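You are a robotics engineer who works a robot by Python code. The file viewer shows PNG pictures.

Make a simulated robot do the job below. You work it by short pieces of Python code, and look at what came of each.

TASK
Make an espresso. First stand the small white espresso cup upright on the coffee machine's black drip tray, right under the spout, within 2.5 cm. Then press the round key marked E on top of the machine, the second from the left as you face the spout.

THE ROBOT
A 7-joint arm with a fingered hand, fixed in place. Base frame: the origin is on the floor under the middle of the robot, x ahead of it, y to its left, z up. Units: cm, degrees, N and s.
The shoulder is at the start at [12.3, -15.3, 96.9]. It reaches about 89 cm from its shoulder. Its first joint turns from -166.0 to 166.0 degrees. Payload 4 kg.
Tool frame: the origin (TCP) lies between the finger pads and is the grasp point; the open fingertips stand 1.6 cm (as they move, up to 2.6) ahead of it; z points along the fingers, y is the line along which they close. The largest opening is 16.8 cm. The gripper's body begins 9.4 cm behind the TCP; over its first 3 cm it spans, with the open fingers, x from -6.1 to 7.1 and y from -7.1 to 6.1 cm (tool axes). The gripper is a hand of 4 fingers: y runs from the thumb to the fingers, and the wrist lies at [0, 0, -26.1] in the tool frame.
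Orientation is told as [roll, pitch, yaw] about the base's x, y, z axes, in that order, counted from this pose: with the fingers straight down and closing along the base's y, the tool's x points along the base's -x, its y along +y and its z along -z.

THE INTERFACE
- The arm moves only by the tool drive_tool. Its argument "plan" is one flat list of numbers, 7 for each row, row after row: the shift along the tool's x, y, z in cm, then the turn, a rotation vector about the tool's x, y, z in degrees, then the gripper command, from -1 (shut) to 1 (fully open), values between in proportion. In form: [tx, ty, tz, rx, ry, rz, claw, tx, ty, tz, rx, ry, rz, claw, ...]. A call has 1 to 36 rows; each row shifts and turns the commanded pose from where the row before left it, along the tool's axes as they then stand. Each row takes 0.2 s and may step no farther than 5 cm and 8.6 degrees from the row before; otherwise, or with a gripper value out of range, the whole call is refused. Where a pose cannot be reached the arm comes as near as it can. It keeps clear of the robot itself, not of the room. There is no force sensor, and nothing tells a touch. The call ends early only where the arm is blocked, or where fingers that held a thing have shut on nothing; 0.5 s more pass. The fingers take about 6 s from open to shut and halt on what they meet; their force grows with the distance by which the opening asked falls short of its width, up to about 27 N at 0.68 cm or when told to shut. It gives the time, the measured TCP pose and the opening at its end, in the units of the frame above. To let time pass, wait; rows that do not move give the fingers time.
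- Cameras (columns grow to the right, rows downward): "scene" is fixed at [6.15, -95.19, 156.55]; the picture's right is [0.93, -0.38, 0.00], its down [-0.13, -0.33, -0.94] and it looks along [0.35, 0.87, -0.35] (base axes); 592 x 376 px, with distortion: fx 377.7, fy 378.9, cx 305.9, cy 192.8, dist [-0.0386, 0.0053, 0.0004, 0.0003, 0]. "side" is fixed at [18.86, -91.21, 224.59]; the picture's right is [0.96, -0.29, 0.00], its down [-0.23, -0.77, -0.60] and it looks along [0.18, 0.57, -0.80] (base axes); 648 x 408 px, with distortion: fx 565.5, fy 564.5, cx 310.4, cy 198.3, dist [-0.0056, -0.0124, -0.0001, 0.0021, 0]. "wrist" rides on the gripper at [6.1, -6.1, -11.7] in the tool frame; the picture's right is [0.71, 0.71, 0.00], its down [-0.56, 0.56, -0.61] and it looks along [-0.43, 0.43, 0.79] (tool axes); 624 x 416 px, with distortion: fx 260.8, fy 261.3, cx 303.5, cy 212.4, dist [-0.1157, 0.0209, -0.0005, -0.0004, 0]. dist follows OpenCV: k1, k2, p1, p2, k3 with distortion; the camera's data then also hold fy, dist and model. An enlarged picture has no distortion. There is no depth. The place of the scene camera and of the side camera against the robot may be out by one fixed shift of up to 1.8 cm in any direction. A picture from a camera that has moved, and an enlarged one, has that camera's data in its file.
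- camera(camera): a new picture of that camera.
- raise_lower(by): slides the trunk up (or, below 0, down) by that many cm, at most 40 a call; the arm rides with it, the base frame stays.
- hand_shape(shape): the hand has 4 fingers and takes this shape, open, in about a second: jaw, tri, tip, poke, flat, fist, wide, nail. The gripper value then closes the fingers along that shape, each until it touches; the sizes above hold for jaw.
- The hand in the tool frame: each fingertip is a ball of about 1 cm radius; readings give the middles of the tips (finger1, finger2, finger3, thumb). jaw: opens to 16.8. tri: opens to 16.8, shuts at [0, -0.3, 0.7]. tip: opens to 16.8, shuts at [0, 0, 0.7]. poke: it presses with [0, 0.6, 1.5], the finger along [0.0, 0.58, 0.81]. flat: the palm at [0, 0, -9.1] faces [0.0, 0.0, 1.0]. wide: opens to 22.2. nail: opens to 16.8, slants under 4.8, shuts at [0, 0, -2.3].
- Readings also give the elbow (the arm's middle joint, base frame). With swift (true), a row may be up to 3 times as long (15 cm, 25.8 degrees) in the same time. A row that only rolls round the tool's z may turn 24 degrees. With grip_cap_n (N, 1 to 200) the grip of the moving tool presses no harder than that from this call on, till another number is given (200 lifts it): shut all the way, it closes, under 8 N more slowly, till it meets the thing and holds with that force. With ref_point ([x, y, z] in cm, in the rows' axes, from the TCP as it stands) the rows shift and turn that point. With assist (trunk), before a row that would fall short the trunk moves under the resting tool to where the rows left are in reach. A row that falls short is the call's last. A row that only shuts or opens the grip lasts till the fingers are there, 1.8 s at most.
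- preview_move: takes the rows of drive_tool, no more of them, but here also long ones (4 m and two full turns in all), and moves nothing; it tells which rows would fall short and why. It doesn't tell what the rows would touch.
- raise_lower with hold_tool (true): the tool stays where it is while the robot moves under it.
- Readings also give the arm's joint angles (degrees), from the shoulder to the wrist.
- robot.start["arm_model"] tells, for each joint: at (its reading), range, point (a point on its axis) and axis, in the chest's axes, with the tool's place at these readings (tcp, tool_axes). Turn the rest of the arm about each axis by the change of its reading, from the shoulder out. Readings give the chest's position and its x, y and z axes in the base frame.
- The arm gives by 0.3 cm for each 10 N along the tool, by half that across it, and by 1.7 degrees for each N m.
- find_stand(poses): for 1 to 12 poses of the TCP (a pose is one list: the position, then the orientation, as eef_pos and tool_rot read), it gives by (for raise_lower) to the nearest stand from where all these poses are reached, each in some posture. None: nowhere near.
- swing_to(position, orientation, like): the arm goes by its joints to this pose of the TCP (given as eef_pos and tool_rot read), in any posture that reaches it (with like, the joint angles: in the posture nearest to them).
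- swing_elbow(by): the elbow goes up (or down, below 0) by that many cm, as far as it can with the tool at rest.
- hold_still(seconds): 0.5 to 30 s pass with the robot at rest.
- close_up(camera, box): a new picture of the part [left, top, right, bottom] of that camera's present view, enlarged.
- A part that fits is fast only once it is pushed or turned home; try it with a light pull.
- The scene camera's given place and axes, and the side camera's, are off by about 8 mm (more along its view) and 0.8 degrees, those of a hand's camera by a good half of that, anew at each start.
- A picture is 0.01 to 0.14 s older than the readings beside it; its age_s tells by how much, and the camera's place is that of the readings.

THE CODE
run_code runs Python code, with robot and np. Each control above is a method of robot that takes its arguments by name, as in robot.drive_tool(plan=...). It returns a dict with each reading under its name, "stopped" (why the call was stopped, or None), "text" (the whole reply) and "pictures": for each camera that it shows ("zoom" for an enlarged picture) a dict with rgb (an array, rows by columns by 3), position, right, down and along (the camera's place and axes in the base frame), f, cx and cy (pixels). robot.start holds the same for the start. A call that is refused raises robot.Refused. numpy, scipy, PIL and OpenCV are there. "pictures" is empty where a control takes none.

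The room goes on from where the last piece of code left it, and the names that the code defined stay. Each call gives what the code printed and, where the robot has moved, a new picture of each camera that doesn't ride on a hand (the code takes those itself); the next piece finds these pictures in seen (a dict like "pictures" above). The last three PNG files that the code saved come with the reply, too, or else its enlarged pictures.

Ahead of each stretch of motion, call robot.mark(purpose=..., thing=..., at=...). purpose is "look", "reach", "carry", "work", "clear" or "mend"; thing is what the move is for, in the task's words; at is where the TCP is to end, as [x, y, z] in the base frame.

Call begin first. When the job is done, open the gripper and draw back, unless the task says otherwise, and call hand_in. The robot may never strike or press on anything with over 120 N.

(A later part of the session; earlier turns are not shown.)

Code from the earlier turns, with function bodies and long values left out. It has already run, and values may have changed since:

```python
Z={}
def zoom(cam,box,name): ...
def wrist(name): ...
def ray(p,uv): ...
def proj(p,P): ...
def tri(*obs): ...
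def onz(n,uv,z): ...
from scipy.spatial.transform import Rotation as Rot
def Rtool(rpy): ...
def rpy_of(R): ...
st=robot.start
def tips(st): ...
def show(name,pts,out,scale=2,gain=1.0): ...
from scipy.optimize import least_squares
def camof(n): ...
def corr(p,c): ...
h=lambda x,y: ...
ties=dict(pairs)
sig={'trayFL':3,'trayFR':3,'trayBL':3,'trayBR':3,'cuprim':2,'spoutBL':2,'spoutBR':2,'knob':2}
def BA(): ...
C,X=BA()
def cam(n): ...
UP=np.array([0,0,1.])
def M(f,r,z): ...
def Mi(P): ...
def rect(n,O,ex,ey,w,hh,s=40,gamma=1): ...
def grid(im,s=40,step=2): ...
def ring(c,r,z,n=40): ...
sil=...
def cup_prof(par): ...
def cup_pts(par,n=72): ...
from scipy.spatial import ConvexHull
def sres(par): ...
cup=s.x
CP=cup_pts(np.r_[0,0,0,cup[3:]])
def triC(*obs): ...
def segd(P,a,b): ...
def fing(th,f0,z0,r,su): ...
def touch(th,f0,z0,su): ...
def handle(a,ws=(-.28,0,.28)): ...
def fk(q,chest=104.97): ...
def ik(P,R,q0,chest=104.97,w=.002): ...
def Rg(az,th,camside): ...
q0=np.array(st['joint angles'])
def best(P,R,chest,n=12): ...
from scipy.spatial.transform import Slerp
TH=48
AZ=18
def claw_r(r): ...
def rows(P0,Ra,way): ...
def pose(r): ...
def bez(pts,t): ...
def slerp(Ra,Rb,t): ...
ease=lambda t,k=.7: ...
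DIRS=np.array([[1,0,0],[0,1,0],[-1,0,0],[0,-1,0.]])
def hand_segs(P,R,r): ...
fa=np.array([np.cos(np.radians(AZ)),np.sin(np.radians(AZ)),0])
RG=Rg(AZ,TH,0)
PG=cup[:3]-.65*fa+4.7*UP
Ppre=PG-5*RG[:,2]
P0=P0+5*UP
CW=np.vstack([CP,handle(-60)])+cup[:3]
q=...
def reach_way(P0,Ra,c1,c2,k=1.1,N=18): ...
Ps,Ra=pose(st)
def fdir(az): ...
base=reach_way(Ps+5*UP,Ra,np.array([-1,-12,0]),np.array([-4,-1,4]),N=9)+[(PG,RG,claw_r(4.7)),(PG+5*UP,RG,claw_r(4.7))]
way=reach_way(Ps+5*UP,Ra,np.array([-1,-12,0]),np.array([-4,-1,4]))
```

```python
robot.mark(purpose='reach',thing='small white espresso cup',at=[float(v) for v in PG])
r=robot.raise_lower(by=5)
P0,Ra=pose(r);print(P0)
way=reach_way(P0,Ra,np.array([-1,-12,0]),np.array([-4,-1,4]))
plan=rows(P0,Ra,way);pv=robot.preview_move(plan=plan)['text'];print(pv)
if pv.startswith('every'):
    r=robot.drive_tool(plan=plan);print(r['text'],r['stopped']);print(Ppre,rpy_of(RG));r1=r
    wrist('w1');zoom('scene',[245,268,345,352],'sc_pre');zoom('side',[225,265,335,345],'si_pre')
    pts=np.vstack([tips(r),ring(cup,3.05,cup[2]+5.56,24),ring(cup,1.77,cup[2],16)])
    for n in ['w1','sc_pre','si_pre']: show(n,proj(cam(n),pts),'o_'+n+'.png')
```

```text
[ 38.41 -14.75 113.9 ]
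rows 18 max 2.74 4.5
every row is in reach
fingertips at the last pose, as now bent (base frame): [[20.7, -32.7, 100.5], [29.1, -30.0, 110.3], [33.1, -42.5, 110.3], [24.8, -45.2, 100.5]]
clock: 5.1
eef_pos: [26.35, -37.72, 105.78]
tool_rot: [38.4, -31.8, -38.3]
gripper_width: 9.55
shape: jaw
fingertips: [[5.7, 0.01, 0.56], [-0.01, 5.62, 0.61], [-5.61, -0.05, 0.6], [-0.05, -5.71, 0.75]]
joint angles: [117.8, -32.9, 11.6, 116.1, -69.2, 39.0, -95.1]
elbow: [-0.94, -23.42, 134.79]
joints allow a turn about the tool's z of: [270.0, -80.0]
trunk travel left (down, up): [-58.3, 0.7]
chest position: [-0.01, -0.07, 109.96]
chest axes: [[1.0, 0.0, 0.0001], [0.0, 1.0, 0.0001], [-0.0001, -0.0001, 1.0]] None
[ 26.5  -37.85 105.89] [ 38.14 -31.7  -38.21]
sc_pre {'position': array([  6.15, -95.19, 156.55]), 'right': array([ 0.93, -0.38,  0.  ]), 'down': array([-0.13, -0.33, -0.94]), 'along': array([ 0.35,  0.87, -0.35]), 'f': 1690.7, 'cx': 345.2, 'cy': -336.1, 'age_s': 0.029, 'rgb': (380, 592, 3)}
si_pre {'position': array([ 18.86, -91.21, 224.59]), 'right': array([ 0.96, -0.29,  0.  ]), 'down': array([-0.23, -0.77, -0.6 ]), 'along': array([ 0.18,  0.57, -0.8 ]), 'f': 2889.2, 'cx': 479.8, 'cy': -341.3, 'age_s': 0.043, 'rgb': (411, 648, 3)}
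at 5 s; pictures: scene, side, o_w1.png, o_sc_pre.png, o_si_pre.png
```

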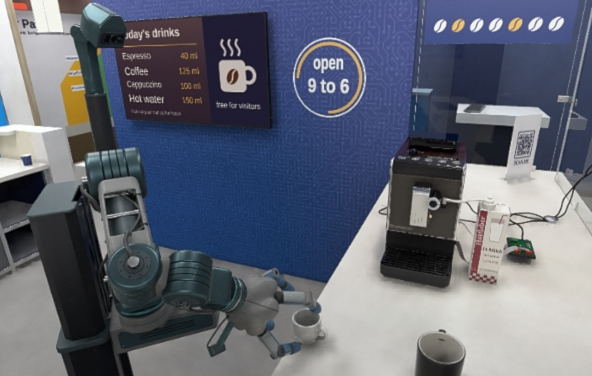

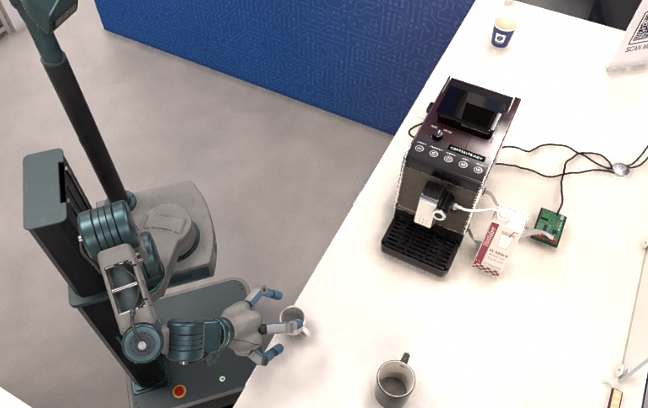

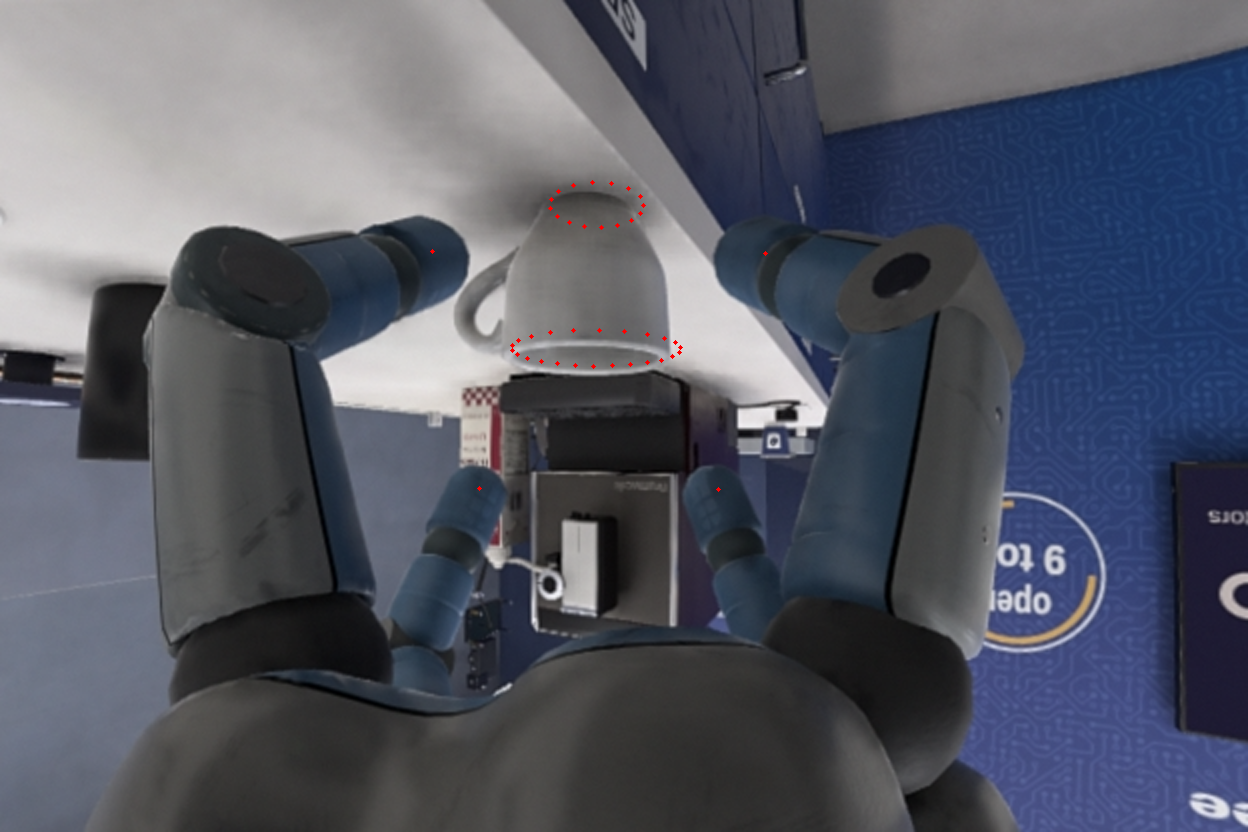

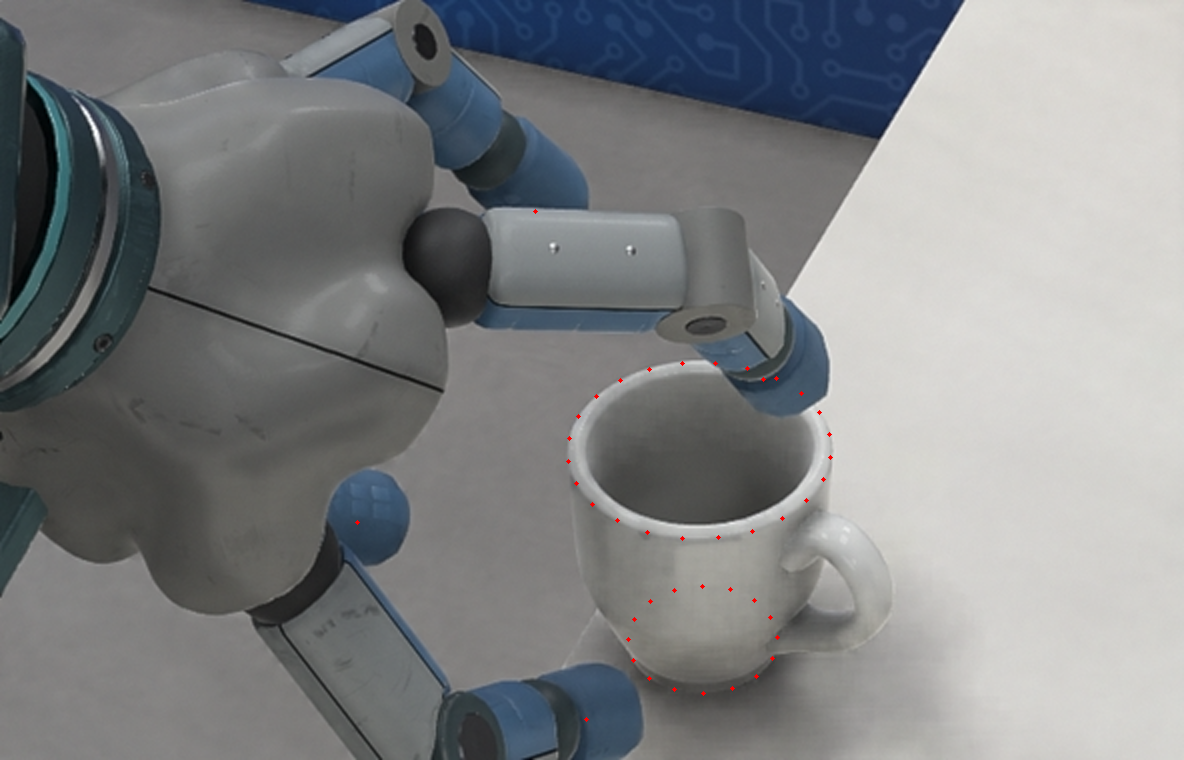

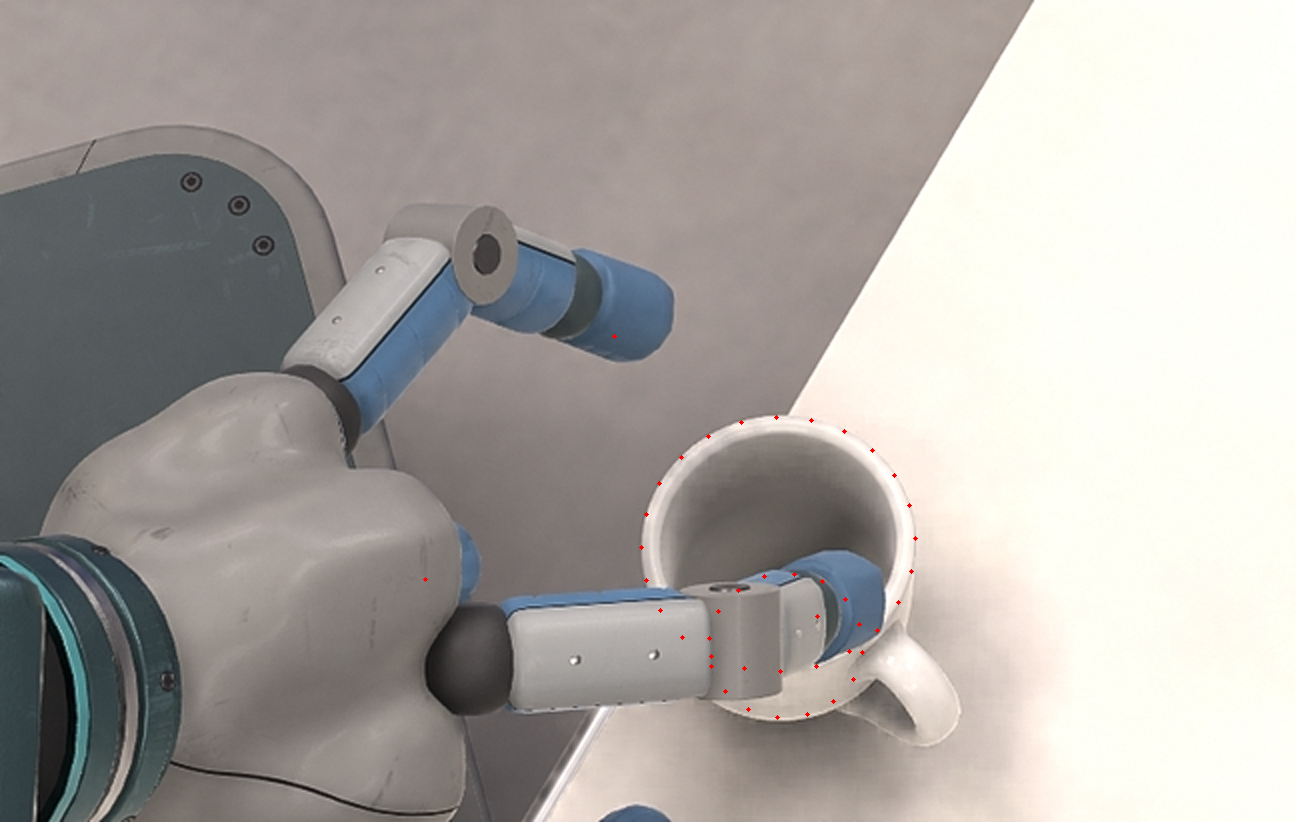

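```python
zoom('wrist',[200,80,400,200],'w1cup');zoom('wrist',[220,180,380,325],'w1m');zoom('wrist',[262,245,322,312],'w1s')
zoom('scene',[255,285,335,365],'sc_pre2');zoom('side',[240,280,320,370],'si_pre2')
for n in ['w1cup','w1m','w1s']: show(n,[],'o_'+n+'.png',gain=1.4)
```

```text
w1cup {'position': array([ 12.63, -42.25, 107.18]), 'right': array([-0.31,  0.95, -0.  ]), 'down': array([0.07, 0.02, 1.  ]), 'along': array([ 0.95,  0.31, -0.07]), 'f': 775.7, 'cx': 323.0, 'cy': 431.5, 'age_s': 0.031, 'rgb': (414, 624, 3)}
w1m {'position': array([ 12.63, -42.25, 107.18]), 'right': array([-0.31,  0.95, -0.  ]), 'down': array([0.07, 0.02, 1.  ]), 'along': array([ 0.95,  0.31, -0.07]), 'f': 724.0, 'cx': 322.1, 'cy': 90.7, 'age_s': 0.031, 'rgb': (414, 624, 3)}
w1s {'position': array([ 12.63, -42.25, 107.18]), 'right': array([-0.31,  0.95, -0.  ]), 'down': array([0.07, 0.02, 1.  ]), 'along': array([ 0.95,  0.31, -0.07]), 'f': 1567.7, 'cx': 382.4, 'cy': -196.1, 'age_s': 0.031, 'rgb': (414, 624, 3)}
sc_pre2 {'position': array([  6.15, -95.19, 156.55]), 'right': array([ 0.93, -0.38,  0.  ]), 'down': array([-0.13, -0.33, -0.94]), 'along': array([ 0.35,  0.87, -0.35]), 'f': 1770.0, 'cx': 347.7, 'cy': -431.6, 'age_s': 0.029, 'rgb': (380, 592, 3)}
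si_pre2 {'position': array([ 18.86, -91.21, 224.59]), 'right': array([ 0.96, -0.29,  0.  ]), 'down': array([-0.23, -0.77, -0.6 ]), 'along': array([ 0.18,  0.57, -0.8 ]), 'f': 2570.6, 'cx': 462.8, 'cy': -372.3, 'age_s': 0.043, 'rgb': (411, 648, 3)}
at 5 s; pictures: o_w1cup.png, o_w1m.png, o_w1s.png
```

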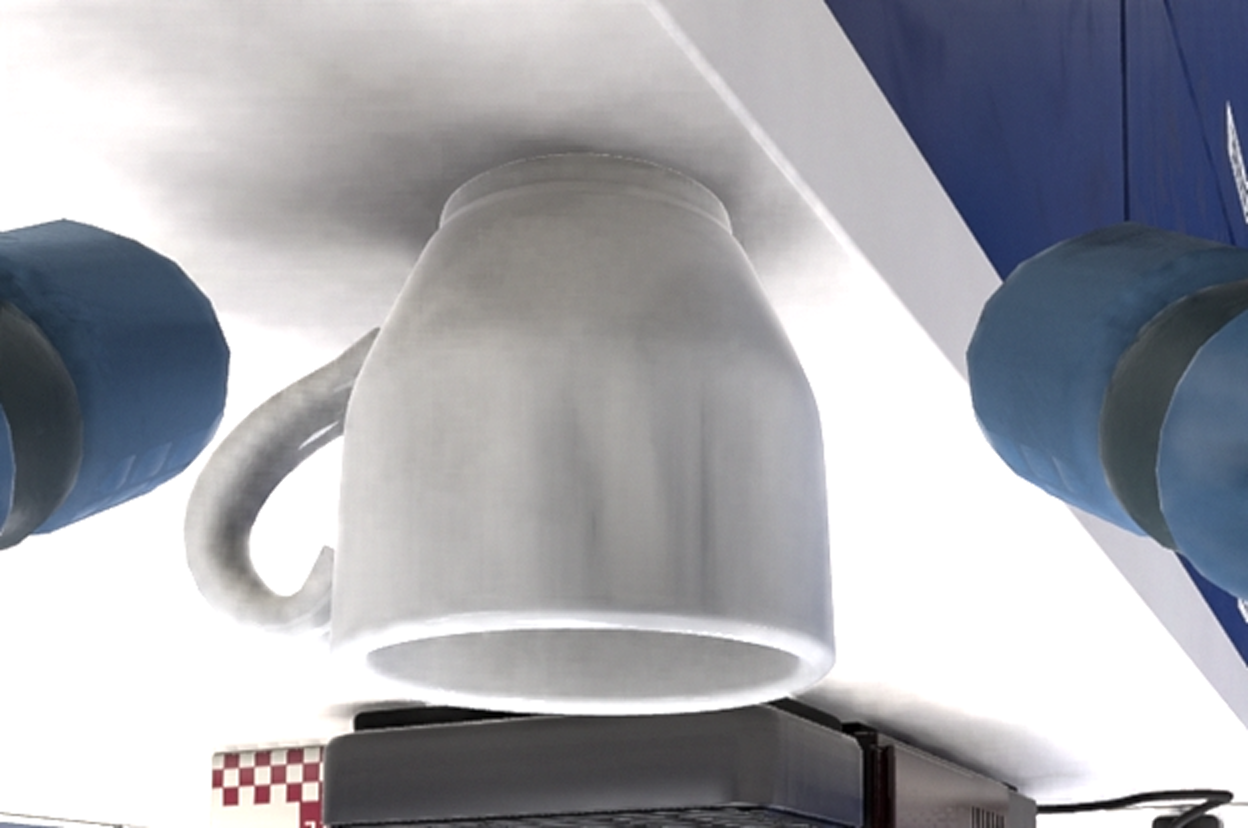

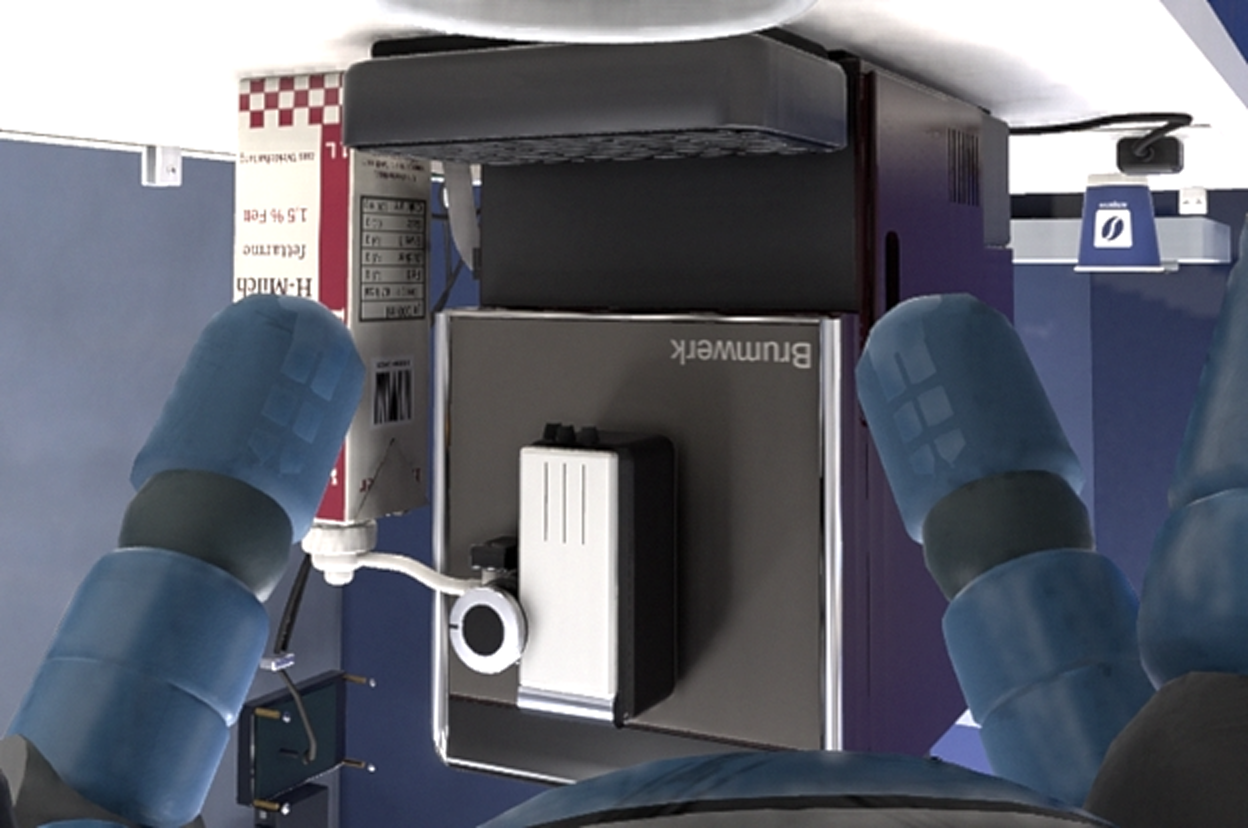

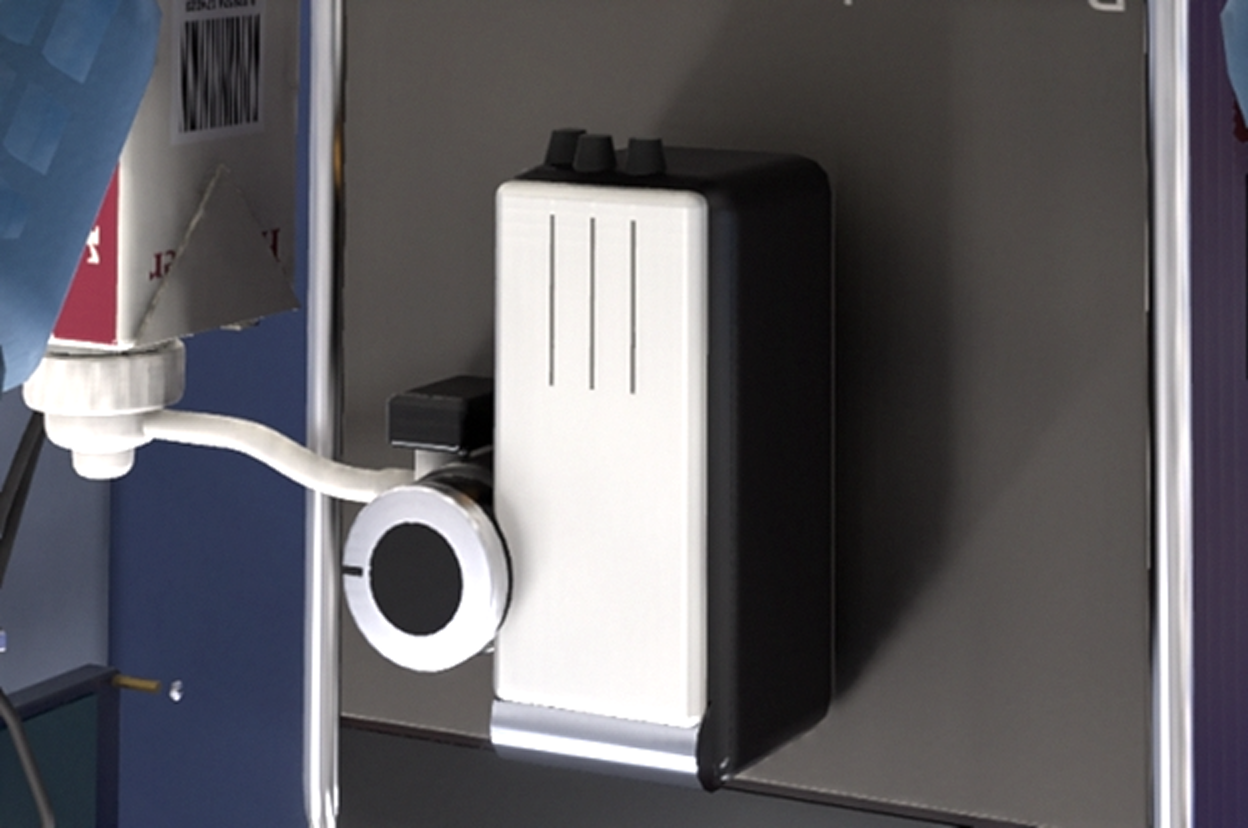

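```python
for n in ['sc_pre2','si_pre2']: show(n,proj(cam(n),tips(r1)),'o_'+n+'.png',gain=1.2)
show('sc_spout',[],'o_sc_spout.png',gain=1.8)
```

```text
at 5 s; pictures: o_sc_pre2.png, o_si_pre2.png, o_sc_spout.png
```

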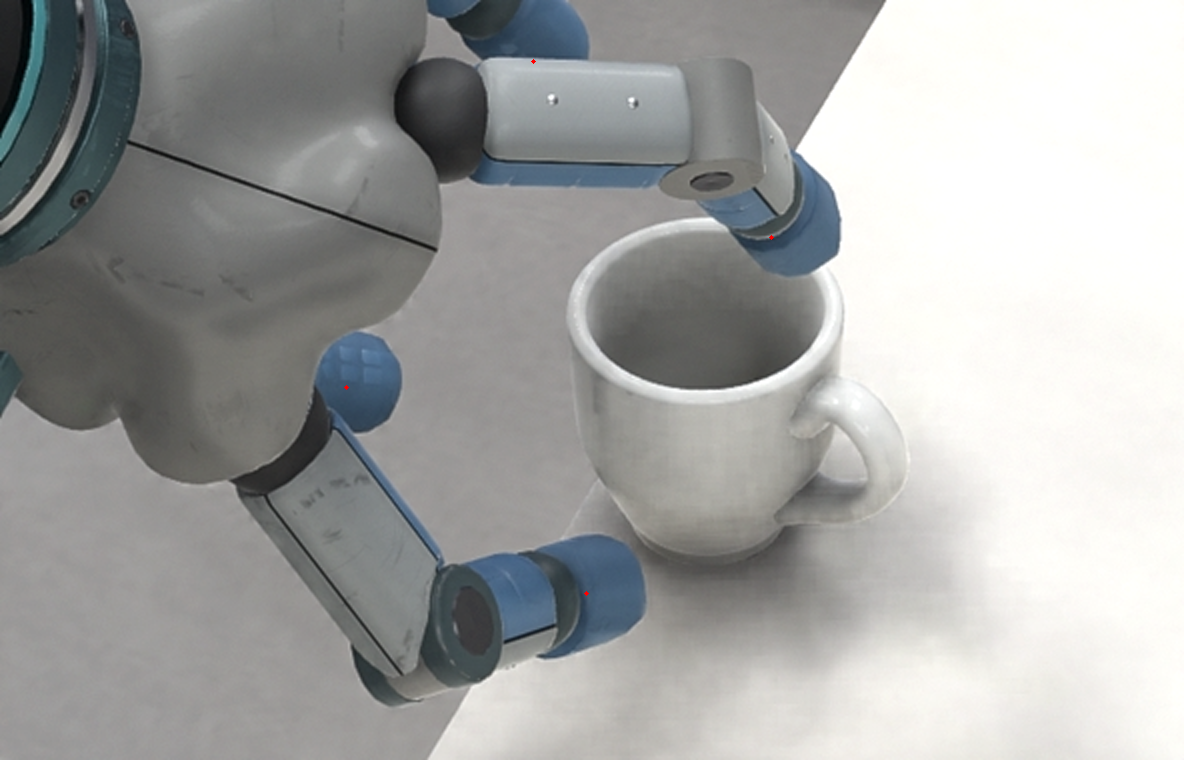

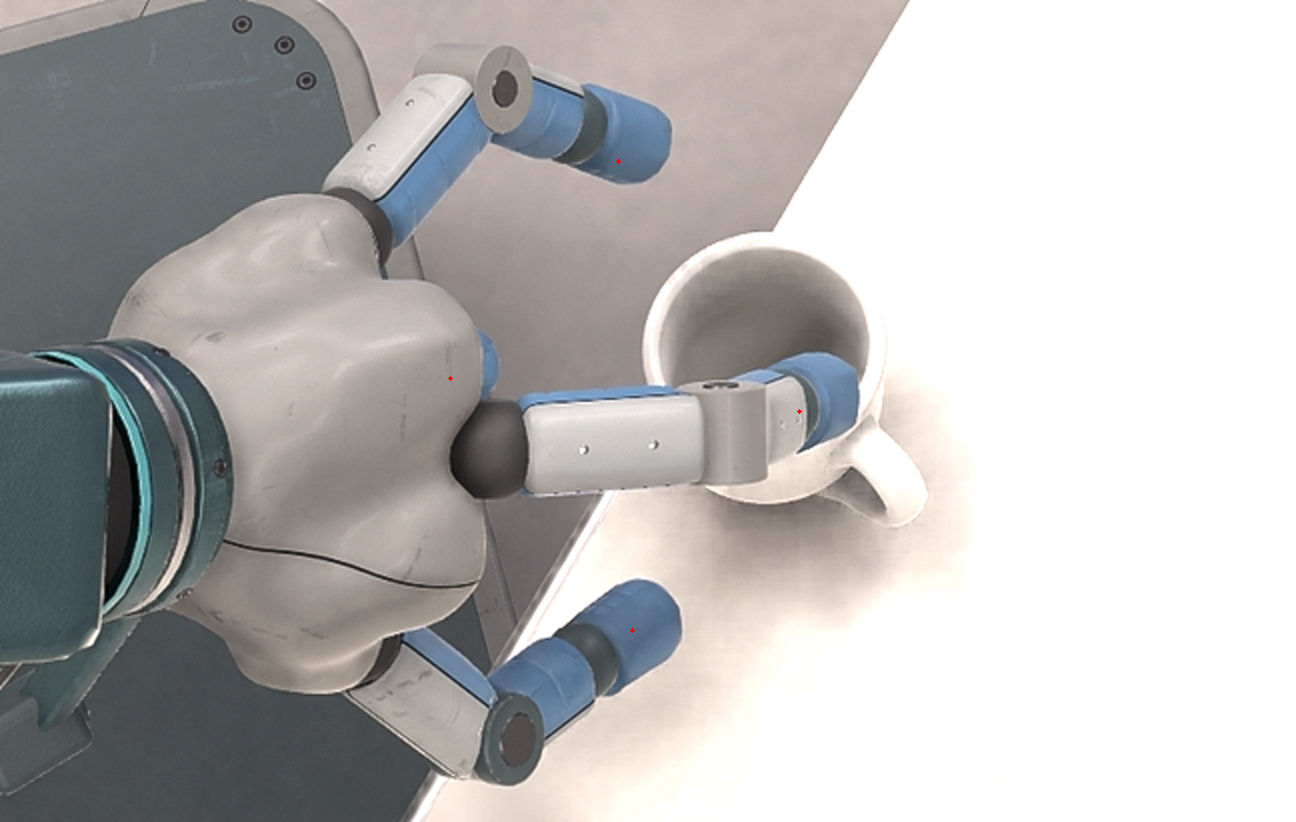

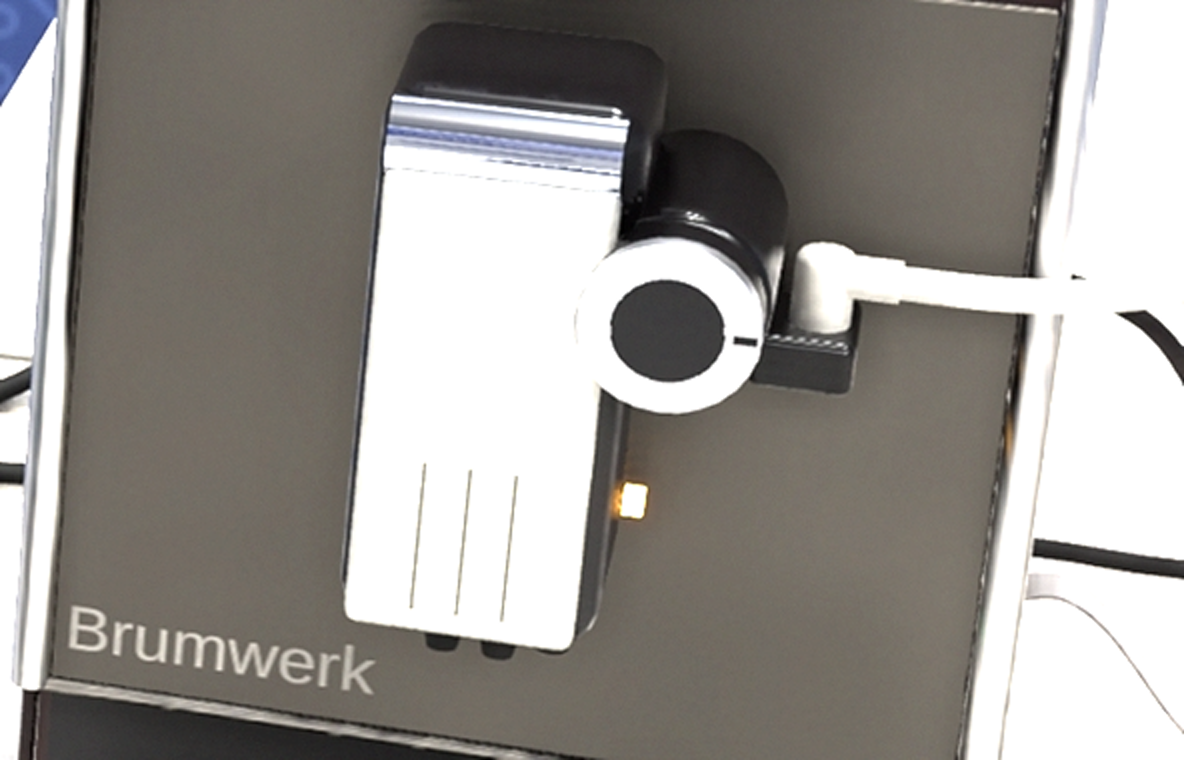

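```python
stops={0:st,1:r1}
stop_of={n:(1 if (n.startswith('w1') or 'pre' in n) else 0) for n in Z}
def tipt(i,r): return DIRS[i]*r+.7*UP
kn=[('sc_f1',h(390,632),tipt(0,9.35)),('sc_f1',h(693,337),tipt(1,9.35)),('sc_f3',h(729,370),tipt(2,9.35)),('sc_f3',h(528,652),tipt(3,9.35)),
('si_hand',h(318,531),tipt(0,9.35)),('si_hand',h(947,370),tipt(2,9.35)),('si_hand',h(729,721),tipt(3,9.35)),
('w0',h(882,155),tipt(0,9.35)),('w0',h(768,538),tipt(1,9.35)),('w0',h(421,539),tipt(2,9.35)),('w0',h(297,156),tipt(3,9.35)),
('sc_pre2',h(357,380),tipt(0,5.72)),('sc_pre2',h(790,226),tipt(2,5.72)),('sc_pre2',h(597,586),tipt(3,5.72)),
('si_pre2',h(632,143),tipt(1,5.72)),('si_pre2',h(818,394),tipt(2,5.72)),('si_pre2',h(642,620),tipt(3,5.72)),
('w1m',h(938,370),tipt(1,5.72)),('w1m',h(282,370),tipt(2,5.72)),('w1cup',h(1100,362),tipt(0,5.72)),('w1cup',h(95,358),tipt(3,5.72))]
ties.update({'line1':(('sc_spout',h(411,608)),('si_tray',(305,91)),('w1s',h(633,220))),
'line3':(('sc_spout',h(502,620)),('si_tray',(340,106)),('w1s',h(552,214))),
'l2top':(('sc_spout',h(470,470)),('si_tray',(331.5,64)),('w1s',h(592,389))),
'dial':(('sc_spout',h(668,330)),('si_tray',(408,58)),('w1s',h(416,578))),
'nozL':(('sc_spout',h(441,646)),('w1s',h(645,140))),'nozR':(('sc_spout',h(498,654)),('w1s',h(595,136))),
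'k':(('sc_spout',h(372,693)),('w0z',h(258,485)),('w1m',h(672,338))),
'B':(('sc_spout',h(69,648)),('w1m',h(810,342)))})
for k in ['kn1','kn3','cuprim']: ties.pop(k,None)
hties={'kn1':(('sc_f1',h(487,362)),('si_hand',h(373,429)),('w0',h(902,274)),('w1',h(902,274))),
'kn3':(('sc_f3',h(683,181)),('si_hand',h(903,294)),('sc_pre2',h(711,181))),
'kn2':(('sc_pre',h(424,41)),('si_pre2',h(505,90))),
'kn4':(('sc_pre2',h(471,620)),('si_pre2',h(517,739)))}
sil['w1cup']=[(585,152),(500,164),(443,205),(680,173),(728,215),(410,275),(750,262),(785,335),(815,405),(826,500),(833,600),(835,655),(348,410),(339,510),(580,715),(780,699),(385,322)]
def BA2(x0=None):
    names=list(ties);hn=list(hties);sk=list(stops)
    Bs={c:np.array([st['pictures'][c][k] for k in ['right','down','along']]).T for c in ['scene','side']}
    X0=np.array([triC(*ties[k])[0] for k in names]);H0=[]
    for k in hn:
        P,R=pose(stops[stop_of[hties[k][0][0]]]);H0.append(R.T@(triC(*hties[k][:2])[0]-P))
    def unpack(x):
        Cc={'scene':x[0:6].copy(),'side':x[6:12].copy(),'wrist':x[12:18].copy()}
        for c in Bs: Cc[c][:3]+=Bs[c].T@x[18:21]
        i=21;cp=x[i:i+8];i+=8;D=dict(zip(sk,x[i:i+6*len(sk)].reshape(-1,6)));i+=6*len(sk)
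        H=dict(zip(hn,x[i:i+3*len(hn)].reshape(-1,3)));i+=3*len(hn)
        cams={}
        for n in stop_of:
            p=corr(Z[n],Cc[camof(n)])
            if camof(n)=='wrist':
                d=D[stop_of[n]];P=np.array(stops[stop_of[n]]['eef_pos']);dR=Rot.from_rotvec(d[3:],degrees=True).as_matrix()
                p['position']=P+d[:3]+dR@(p['position']-P)
                for k in ['right','down','along']: p[k]=dR@p[k]
            cams[n]=p
        PS={k:(pose(stops[k])[0]+D[k][:3],Rot.from_rotvec(D[k][3:],degrees=True).as_matrix()@pose(stops[k])[1]) for k in sk}
        return Cc,cp,D,H,dict(zip(names,x[i:].reshape(-1,3))),cams,PS
    def e(p,uv,P): return (proj(p,P)-uv)/p['f']*((P-p['position'])@p['along'])
    def res(x):
        Cc,cp,D,H,Xx,cams,PS=unpack(x)
        r=list(x[0:6]/[.6,.6,1,.6,.6,.6])+list(x[6:12]/[.6,.6,1,.6,.6,.6])+list(x[12:18]/[.35,.35,.5,.35,.35,.35])+list(x[18:21]/.8)
        for k in sk: r+=list(D[k]/[.08,.08,.08,.15,.15,.15])
        for n,uv,t in kn: P,R=PS[stop_of[n]];r+=list(e(cams[n],uv,P+R@t)/.12)
        for k in hn:
            for n,uv in hties[k]: P,R=PS[stop_of[n]];r+=list(e(cams[n],uv,P+R@H[k])/.05)
        for k in names:
            for n,uv in ties[k]: r+=list(e(cams[n],uv,Xx[k])/(.04*sig.get(k,1)**1.5))
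        r+=[(Xx['IO'][2]-Xx['W'][2])/.05,(Xx['trayFL'][2]-Xx['trayFR'][2])/.2,(Xx['trayFL'][2]-Xx['trayBL'][2])/.2]
        r+=[(H['kn1'][0]+H['kn3'][0])/.05,(H['kn1'][2]-H['kn3'][2])/.05,(H['kn2'][1]+H['kn4'][1])/.1,(H['kn2'][1]-H['kn1'][0])/.05,(H['kn2'][2]-H['kn1'][2])/.05]
        Pc=cup_pts(cp,48)
        for n,pts in sil.items():
            p=cams[n];eq=ConvexHull(proj(p,Pc)).equations;q=np.array([h(*a) for a in pts])
            r+=list((q@eq[:,:2].T+eq[:,2]).max(1)/p['f']*((cp[:3]-p['position'])@p['along'])/.05)
        return np.array(r)
    s=least_squares(res,np.r_[np.zeros(21),cup,np.zeros(6*len(sk)),np.ravel(H0),X0.ravel()],max_nfev=15)
    out=unpack(s.x);Cc,cp,D,H,Xx,cams,PS=out
    print('cost',s.cost,len(s.fun),Cc,'\ncup',cp,'\n',D,'\n',H)
    for k in names: print(k,Xx[k],Mi(Xx[k]),[round(float(np.linalg.norm(e(cams[n],uv,Xx[k]))),2) for n,uv in ties[k]])
    return out
C,cup,D,H,X,cams,PS=BA2()
P,R=PS[1]
print('base ball',R.T@(triC(('sc_pre2',h(447,110)),('si_pre2',h(496,452)))[0]-P))
```

```text
cost 61.18154663354611 245 {'scene': array([-0.23,  1.32,  0.17, -0.02,  0.68,  0.84]), 'side': array([-0.83,  0.33,  1.64, -0.17,  0.05,  0.19]), 'wrist': array([ 0.36,  0.07, -0.15, -0.29,  0.16, -0.21])} 
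cup [ 30.44 -36.81  98.15   5.68   3.05   1.8    2.43   2.73] 
 {0: array([-0.07, -0.06,  0.  , -0.01, -0.03,  0.01]), 1: array([0.07, 0.06, 0.01, 0.01, 0.02, 0.01])} 
 {'kn1': array([ 7.58, -1.01, -4.96]), 'kn3': array([-7.57, -1.  , -4.95]), 'kn2': array([-1.13,  7.57, -4.97]), 'kn4': array([-1.16, -7.49, -4.98])}
IO [ 66.16 -17.24 128.56] [  8.06  -6.22 128.56] [0.03, 0.03]
E [ 68.58 -19.57 128.53] [  8.09  -2.87 128.53] [0.0, 0.0]
C [ 70.91 -21.99 128.58] [  8.     0.49 128.58] [0.0, 0.0]
M [ 73.32 -24.34 128.57] [  8.01   3.86 128.57] [0.01, 0.01]
W [ 75.75 -26.68 128.57] [  8.05   7.24 128.57] [0.01, 0.01]
knob [ 71.5  -15.07 129.62] [ 13.34  -3.93 129.62] [0.02, 0.02]
trayFL [ 57.4  -24.01 102.27] [ -2.91  -7.73 102.27] [0.16, 0.16]
trayFR [ 69.68 -35.49 102.25] [ -2.49   9.08 102.25] [0.04, 0.03]
trayBL [ 64.08 -16.84 102.28] [  6.89  -7.99 102.28] [0.04, 0.04]
trayBR [ 76.68 -28.34 102.01] [  7.51   9.06 102.01] [0.28, 0.29]
spoutBL [ 63.28 -26.44 113.79] [ -0.52  -1.83 113.79] [0.01, 0.01]
spoutBR [ 66.11 -29.24 113.89] [ -0.54   2.15 113.89] [0.05, 0.05]
line1 [ 64.07 -27.21 114.2 ] [ -0.52  -0.73 114.2 ] [0.04, 0.05, 0.04]
line3 [ 65.2  -28.35 114.21] [ -0.54   0.88 114.21] [0.03, 0.02, 0.02]
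dial [ 66.24 -30.48 120.44] [ -1.33   3.11 120.44] [0.04, 0.04, 0.03]
k [ 67.11 -22.78 109.78] [  4.77  -1.67 109.78] [0.03, 0.02, 0.02]
l2top [ 64.53 -27.84 117.07] [ -0.65   0.04 117.07] [0.01, 0.03, 0.02]
nozL [ 65.22 -26.73 112.98] [  0.63  -0.24 112.98] [0.02, 0.02]
nozR [ 65.97 -27.43 112.97] [  0.66   0.78 112.97] [0.02, 0.02]
B [ 62.94 -18.68 109.79] [  4.78  -7.51 109.79] [0.01, 0.01]
base ball [-4.96  0.03 -9.7 ]
at 5 s; pictures: none, as the robot has not moved
```

```python
CP=cup_pts(np.r_[0,0,0,cup[3:]],120)
BASE=np.array([4.8,-9.75]);L1=np.linalg.norm(np.array([7.57,-4.96])-BASE);L2=5.93
def knuckle(r):
    d=np.array([r,.7])-BASE;Dd=np.linalg.norm(d);a=np.arccos(np.clip((L1**2+Dd**2-L2**2)/(2*L1*Dd),-1,1))+np.arctan2(d[0],d[1])
    return BASE+L1*np.array([np.sin(a),np.cos(a)])
def fpts(P,R,i,r):
    k=knuckle(r);return [P+R@(DIRS[i]*a+b*UP) for a,b in (BASE,k,(r,.7))]
def touch(P,R,i,pts=None):
    pts=CP if pts is None else pts
    for r in np.arange(6.5,1,-.03):
        d,p,n=segd(pts,*fpts(P,R,i,r)[1:])
        if d<1.0: break
    return r,p,n
HH=handle(-60-AZ)
for th in (36,40,44,48):
  R=Rg(0,th,0)
  for z0 in (3.9,4.2,4.5):
    fs=np.arange(-1.2,1.3,.1);dd=[abs(touch(np.array([f,0,z0]),R,1)[0]-touch(np.array([f,0,z0]),R,0)[0]) for f in fs];f0=fs[int(np.argmin(dd))];P=np.array([f0,0,z0])
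    ru,pu,nu=touch(P,R,1);rl,pl,nl=touch(P,R,0)
    print(th,z0,'f0 %.1f r %.2f'%(f0,ru),'up',pu,nu,'%.2f'%(nu@R[:,2]),'low',pl,nl,'%.2f'%(nl@R[:,2]),'tipz %.2f %.2f'%(fpts(P,R,0,rl)[2][2],fpts(P,R,1,ru)[2][2]),'handle',[round(float(segd(HH,*fpts(P,R,i,ru)[1:])[0])-1.3,2) for i in (2,3)],'base,kn',fpts(P,R,1,ru)[0],fpts(P,R,1,ru)[1])
```

```text
36 3.9 f0 0.0 r 4.13 up [2.04 2.27 5.1 ] [-0.74 -0.68  0.02] -0.45 low [-1.42  2.19  1.89] [ 0.56 -0.77  0.3 ] 0.09 tipz 1.59 5.05 handle [0.46, 0.95] base,kn [-2.99  3.39 13.78] [ 1.19  4.81 10.44]
36 4.2 f0 -0.1 r 4.22 up [2.04 2.27 5.48] [-0.68 -0.74  0.05] -0.44 low [-1.57  2.16  2.08] [ 0.53 -0.83  0.19] 0.16 tipz 1.89 5.39 handle [0.52, 1.14] base,kn [-3.09  3.39 14.08] [ 1.11  4.85 10.78]
36 4.5 f0 -0.2 r 4.25 up [2.04 2.27 5.48] [-0.62 -0.76 -0.23] -0.18 low [-1.63  2.25  2.46] [ 0.59 -0.76  0.29] 0.11 tipz 2.17 5.70 handle [0.55, 1.32] base,kn [-3.19  3.39 14.38] [ 1.02  4.86 11.09]
40 3.9 f0 0.0 r 4.22 up [2.04 2.27 5.29] [-0.69 -0.72 -0.  ] -0.44 low [-1.4   2.15  1.7 ] [ 0.45 -0.85  0.26] 0.09 tipz 1.45 5.28 handle [0.46, 0.84] base,kn [-3.67  3.39 13.55] [ 0.75  4.85 10.55]
40 4.2 f0 -0.1 r 4.28 up [2.04 2.27 5.48] [-0.63 -0.76 -0.13] -0.31 low [-1.42  2.19  1.89] [ 0.54 -0.83  0.16] 0.22 tipz 1.73 5.61 handle [0.53, 0.99] base,kn [-3.77  3.39 13.85] [ 0.66  4.87 10.87]
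40 4.5 f0 -0.2 r 4.25 up [1.9  2.35 5.58] [-0.67 -0.67 -0.32] -0.18 low [-1.48  2.28  2.27] [ 0.6  -0.76  0.25] 0.19 tipz 2.02 5.90 handle [0.57, 1.13] base,kn [-3.87  3.39 14.15] [ 0.55  4.86 11.16]
44 3.9 f0 0.0 r 4.28 up [2.04 2.27 5.48] [-0.63 -0.77 -0.02] -0.43 low [-1.25  2.17  1.51] [ 0.44 -0.87  0.22] 0.15 tipz 1.29 5.50 handle [0.46, 0.71] base,kn [-4.33  3.39 13.27] [ 0.29  4.87 10.61]
44 4.2 f0 -0.1 r 4.31 up [1.9  2.35 5.58] [-0.68 -0.7  -0.23] -0.30 low [-1.31  2.27  1.89] [ 0.51 -0.8   0.32] 0.13 tipz 1.58 5.81 handle [0.54, 0.82] base,kn [-4.43  3.39 13.57] [ 0.19  4.88 10.92]
44 4.5 f0 -0.3 r 4.31 up [1.9  2.35 5.58] [-0.48 -0.7  -0.54] 0.05 low [-1.45  2.24  2.08] [ 0.55 -0.81  0.19] 0.25 tipz 1.89 6.11 handle [0.55, 1.06] base,kn [-4.63  3.39 13.87] [-0.01  4.88 11.22]
48 3.9 f0 0.0 r 4.34 up [1.92 2.37 5.48] [-0.66 -0.71 -0.24] -0.34 low [-1.14  2.24  1.51] [ 0.4  -0.84  0.36] 0.05 tipz 1.15 5.71 handle [0.47, 0.58] base,kn [-4.97  3.39 12.95] [-0.17  4.89 10.64]
48 4.2 f0 -0.2 r 4.37 up [1.9  2.35 5.58] [-0.49 -0.75 -0.45] -0.06 low [-1.28  2.22  1.7 ] [ 0.45 -0.85  0.25] 0.17 tipz 1.45 6.03 handle [0.49, 0.77] base,kn [-5.17  3.39 13.25] [-0.37  4.9  10.95]
48 4.5 f0 -0.4 r 4.28 up [1.78 2.45 5.58] [-0.37 -0.59 -0.72] 0.20 low [-1.45  2.24  2.08] [ 0.47 -0.82  0.32] 0.14 tipz 1.77 6.28 handle [0.51, 0.94] base,kn [-5.37  3.39 13.55] [-0.58  4.87 11.21]
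at 5 s; pictures: none, as the robot has not moved
```

```python
TH=42;RG=Rg(AZ,TH,0);PG=cup[:3]+4.0*UP-.02*fa
CW=np.vstack([CP,handle(-60)])+cup[:3]
NOZ=(X['nozL']+X['nozR'])/2;TRAY=102.2
Pc,Rc=Ppre,Rg(AZ,48,0)   # commanded pose now
print(Pc-PS[1][0])
way=[]
for t,r in zip([.12,.32,.55,.76,.92,1],[5.8,5.8,5.7,5.5,5.25,5.0]):
    way.append((bez([Pc,PG-2.5*RG[:,2]+.3*UP,PG],t),slerp(Rc,RG,t*1.15),claw_r(r)))
    P,R,_=way[-1]
    print(P,[round(float(segd(CW,*fpts(P,R,i,r)[1:])[0])-1,2) for i in range(4)],round(fpts(P,R,0,r+.3)[2][2]-1-cup[2],2))
for az in (32,36,40):
    RP=Rg(az,TH,0);PP=np.r_[NOZ[:2],TRAY+4]
    w=way+[(PG+5*UP,RG,0),(PP-8*fdir(az)+4*UP,Rg(az-5,TH,0),0),(PP-2*RP[:,2],RP,0),(PP,RP,0),(PP-6*RP[:,2],RP,0),(PP-12*RP[:,2],Rg(az-8,TH,0),0)]
    print(az,robot.preview_move(plan=rows(Pc,Rc,w))['text'].split('\n')[0],ik(PP,RP,np.array([73,-35,39,68,-60,35,-65.]),109.97))
print(robot.preview_move(plan=[0,0,0,0,0,0,claw_r(5.8)])['text'],tips(r1))
```

```text
[ 0.07 -0.19  0.1 ]
[ 27.05 -37.73 105.5 ] [3.16, 3.44, 3.34, 2.96] 2.72
[ 27.91 -37.52 104.82] [2.51, 2.71, 2.64, 2.37] 2.09
[ 28.84 -37.28 103.97] [1.83, 1.88, 1.84, 1.76] 1.37
[ 29.61 -37.07 103.15] [1.36, 1.22, 1.2, 1.34] 0.7
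[ 30.16 -36.9  102.49] [0.99, 0.85, 0.85, 0.98] 0.2
[ 30.42 -36.82 102.15] [0.69, 0.67, 0.67, 0.69] -0.03
rows 12 max 29.08 9.0
32 every row is in reach (array([ 71.57, -36.24,  36.81,  68.44, -54.27,  40.49, -63.59]), np.float64(0.00011500476777278616))
rows 12 max 29.3 13.0
36 every row is in reach (array([ 68.72, -31.36,  40.21,  62.87, -61.04,  42.89, -62.2 ]), np.float64(0.0004525886194698948))
rows 12 max 29.57 17.0
40 would fall short: row 11, 12 (row 11: joint 5 at its end (1 is at the shoulder); short by 1.5 cm and 0.0 degrees; no clear posture reaches the last pose from here; it does with the tool turned by [-12.0, 5.0, -7.0] degrees about the base axes; with assist the robot looks for a place from which the rows are in reach) (array([ 64.04, -24.2 ,  44.05,  56.33, -69.22,  45.22, -59.56]), np.float64(0.0015433767920807325))
every row is in reach
fingertips at the last pose, as now bent (base frame): [[23.0, -34.6, 102.5], [28.2, -33.0, 108.5], [30.7, -40.6, 108.5], [25.6, -42.3, 102.4]] [[ 22.95 -34.58 102.41]
 [ 28.08 -32.99 108.35]
 [ 30.51 -40.58 108.31]
 [ 25.61 -42.24 102.29]]
at 5 s; pictures: scene, side
```

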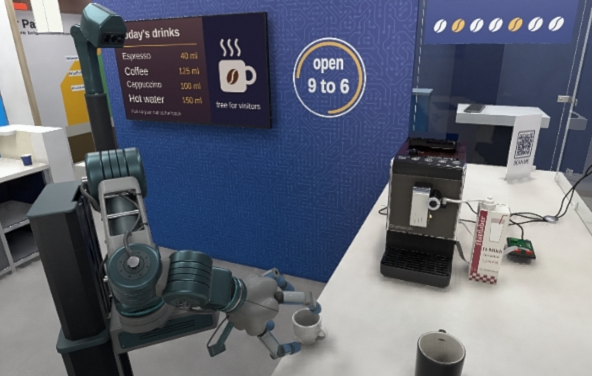

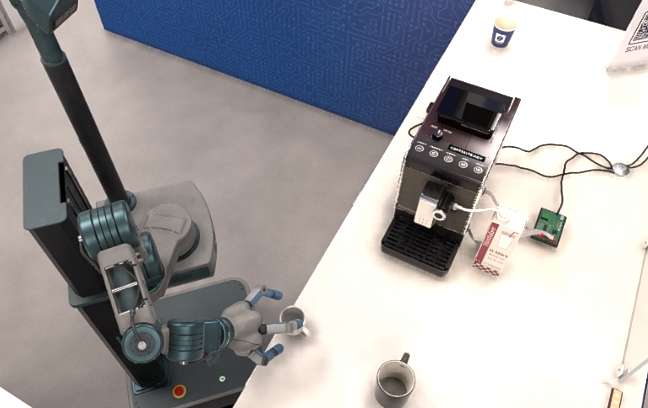

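```python
Pc,Rc=PS[1]
way=[(bez([Pc,PG-2.5*RG[:,2]+.3*UP,PG],t),slerp(Rc,RG,t*1.15),claw_r(r)) for t,r in zip([.12,.32,.55,.76,.92,1],[5.8,5.6,5.4,5.2,5.0,4.84])]
r=robot.drive_tool(plan=rows(Pc,Rc,way),grip_cap_n=8);print(r['text'],r['stopped'],PG,rpy_of(RG));r2=r
wrist('w2');zoom('scene',[265,285,345,357],'sc_g');zoom('side',[250,280,335,355],'si_g')
pts=np.vstack([tips(r),ring(cup,3.05,cup[2]+5.48,24),ring(cup,1.77,cup[2],16)])
for n in ['w2','sc_g','si_g']: show(n,proj(cam(n),pts),'o_'+n+'.png')
```

```text
rows 6 max 1.26 1.65
clock: 6.7
eef_pos: [30.49, -36.89, 102.2]
tool_rot: [32.5, -28.1, -35.4]
gripper_width: 7.66
shape: jaw
fingertips: [[4.79, -0.02, 0.72], [-0.01, 4.82, 0.7], [-4.82, 0.04, 0.66], [0.03, -4.8, 0.72]]
joint angles: [111.5, -37.3, 9.6, 120.4, -55.5, 36.0, -97.4]
elbow: [2.0, -23.06, 135.31]
joints allow a turn about the tool's z of: [280.0, -80.0]
trunk travel left (down, up): [-58.3, 0.7]
chest position: [-0.0, -0.07, 109.96]
chest axes: [[1.0, 0.0, 0.0], [0.0, 1.0, 0.0001], [0.0, -0.0001, 1.0]] None [ 30.42 -36.82 102.15] [ 32.48 -28.24 -35.38]
sc_g {'position': array([  6.15, -95.19, 156.55]), 'right': array([ 0.93, -0.38,  0.  ]), 'down': array([-0.13, -0.33, -0.94]), 'along': array([ 0.35,  0.87, -0.35]), 'f': 1969.4, 'cx': 300.6, 'cy': -480.2, 'age_s': 0.023, 'rgb': (380, 592, 3)}
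si_g {'position': array([ 18.86, -91.21, 224.59]), 'right': array([ 0.96, -0.29,  0.  ]), 'down': array([-0.23, -0.77, -0.6 ]), 'along': array([ 0.18,  0.57, -0.8 ]), 'f': 3083.5, 'cx': 422.1, 'cy': -446.6, 'age_s': 0.037, 'rgb': (411, 648, 3)}
at 7 s; pictures: scene, side, o_w2.png, o_sc_g.png, o_si_g.png
```

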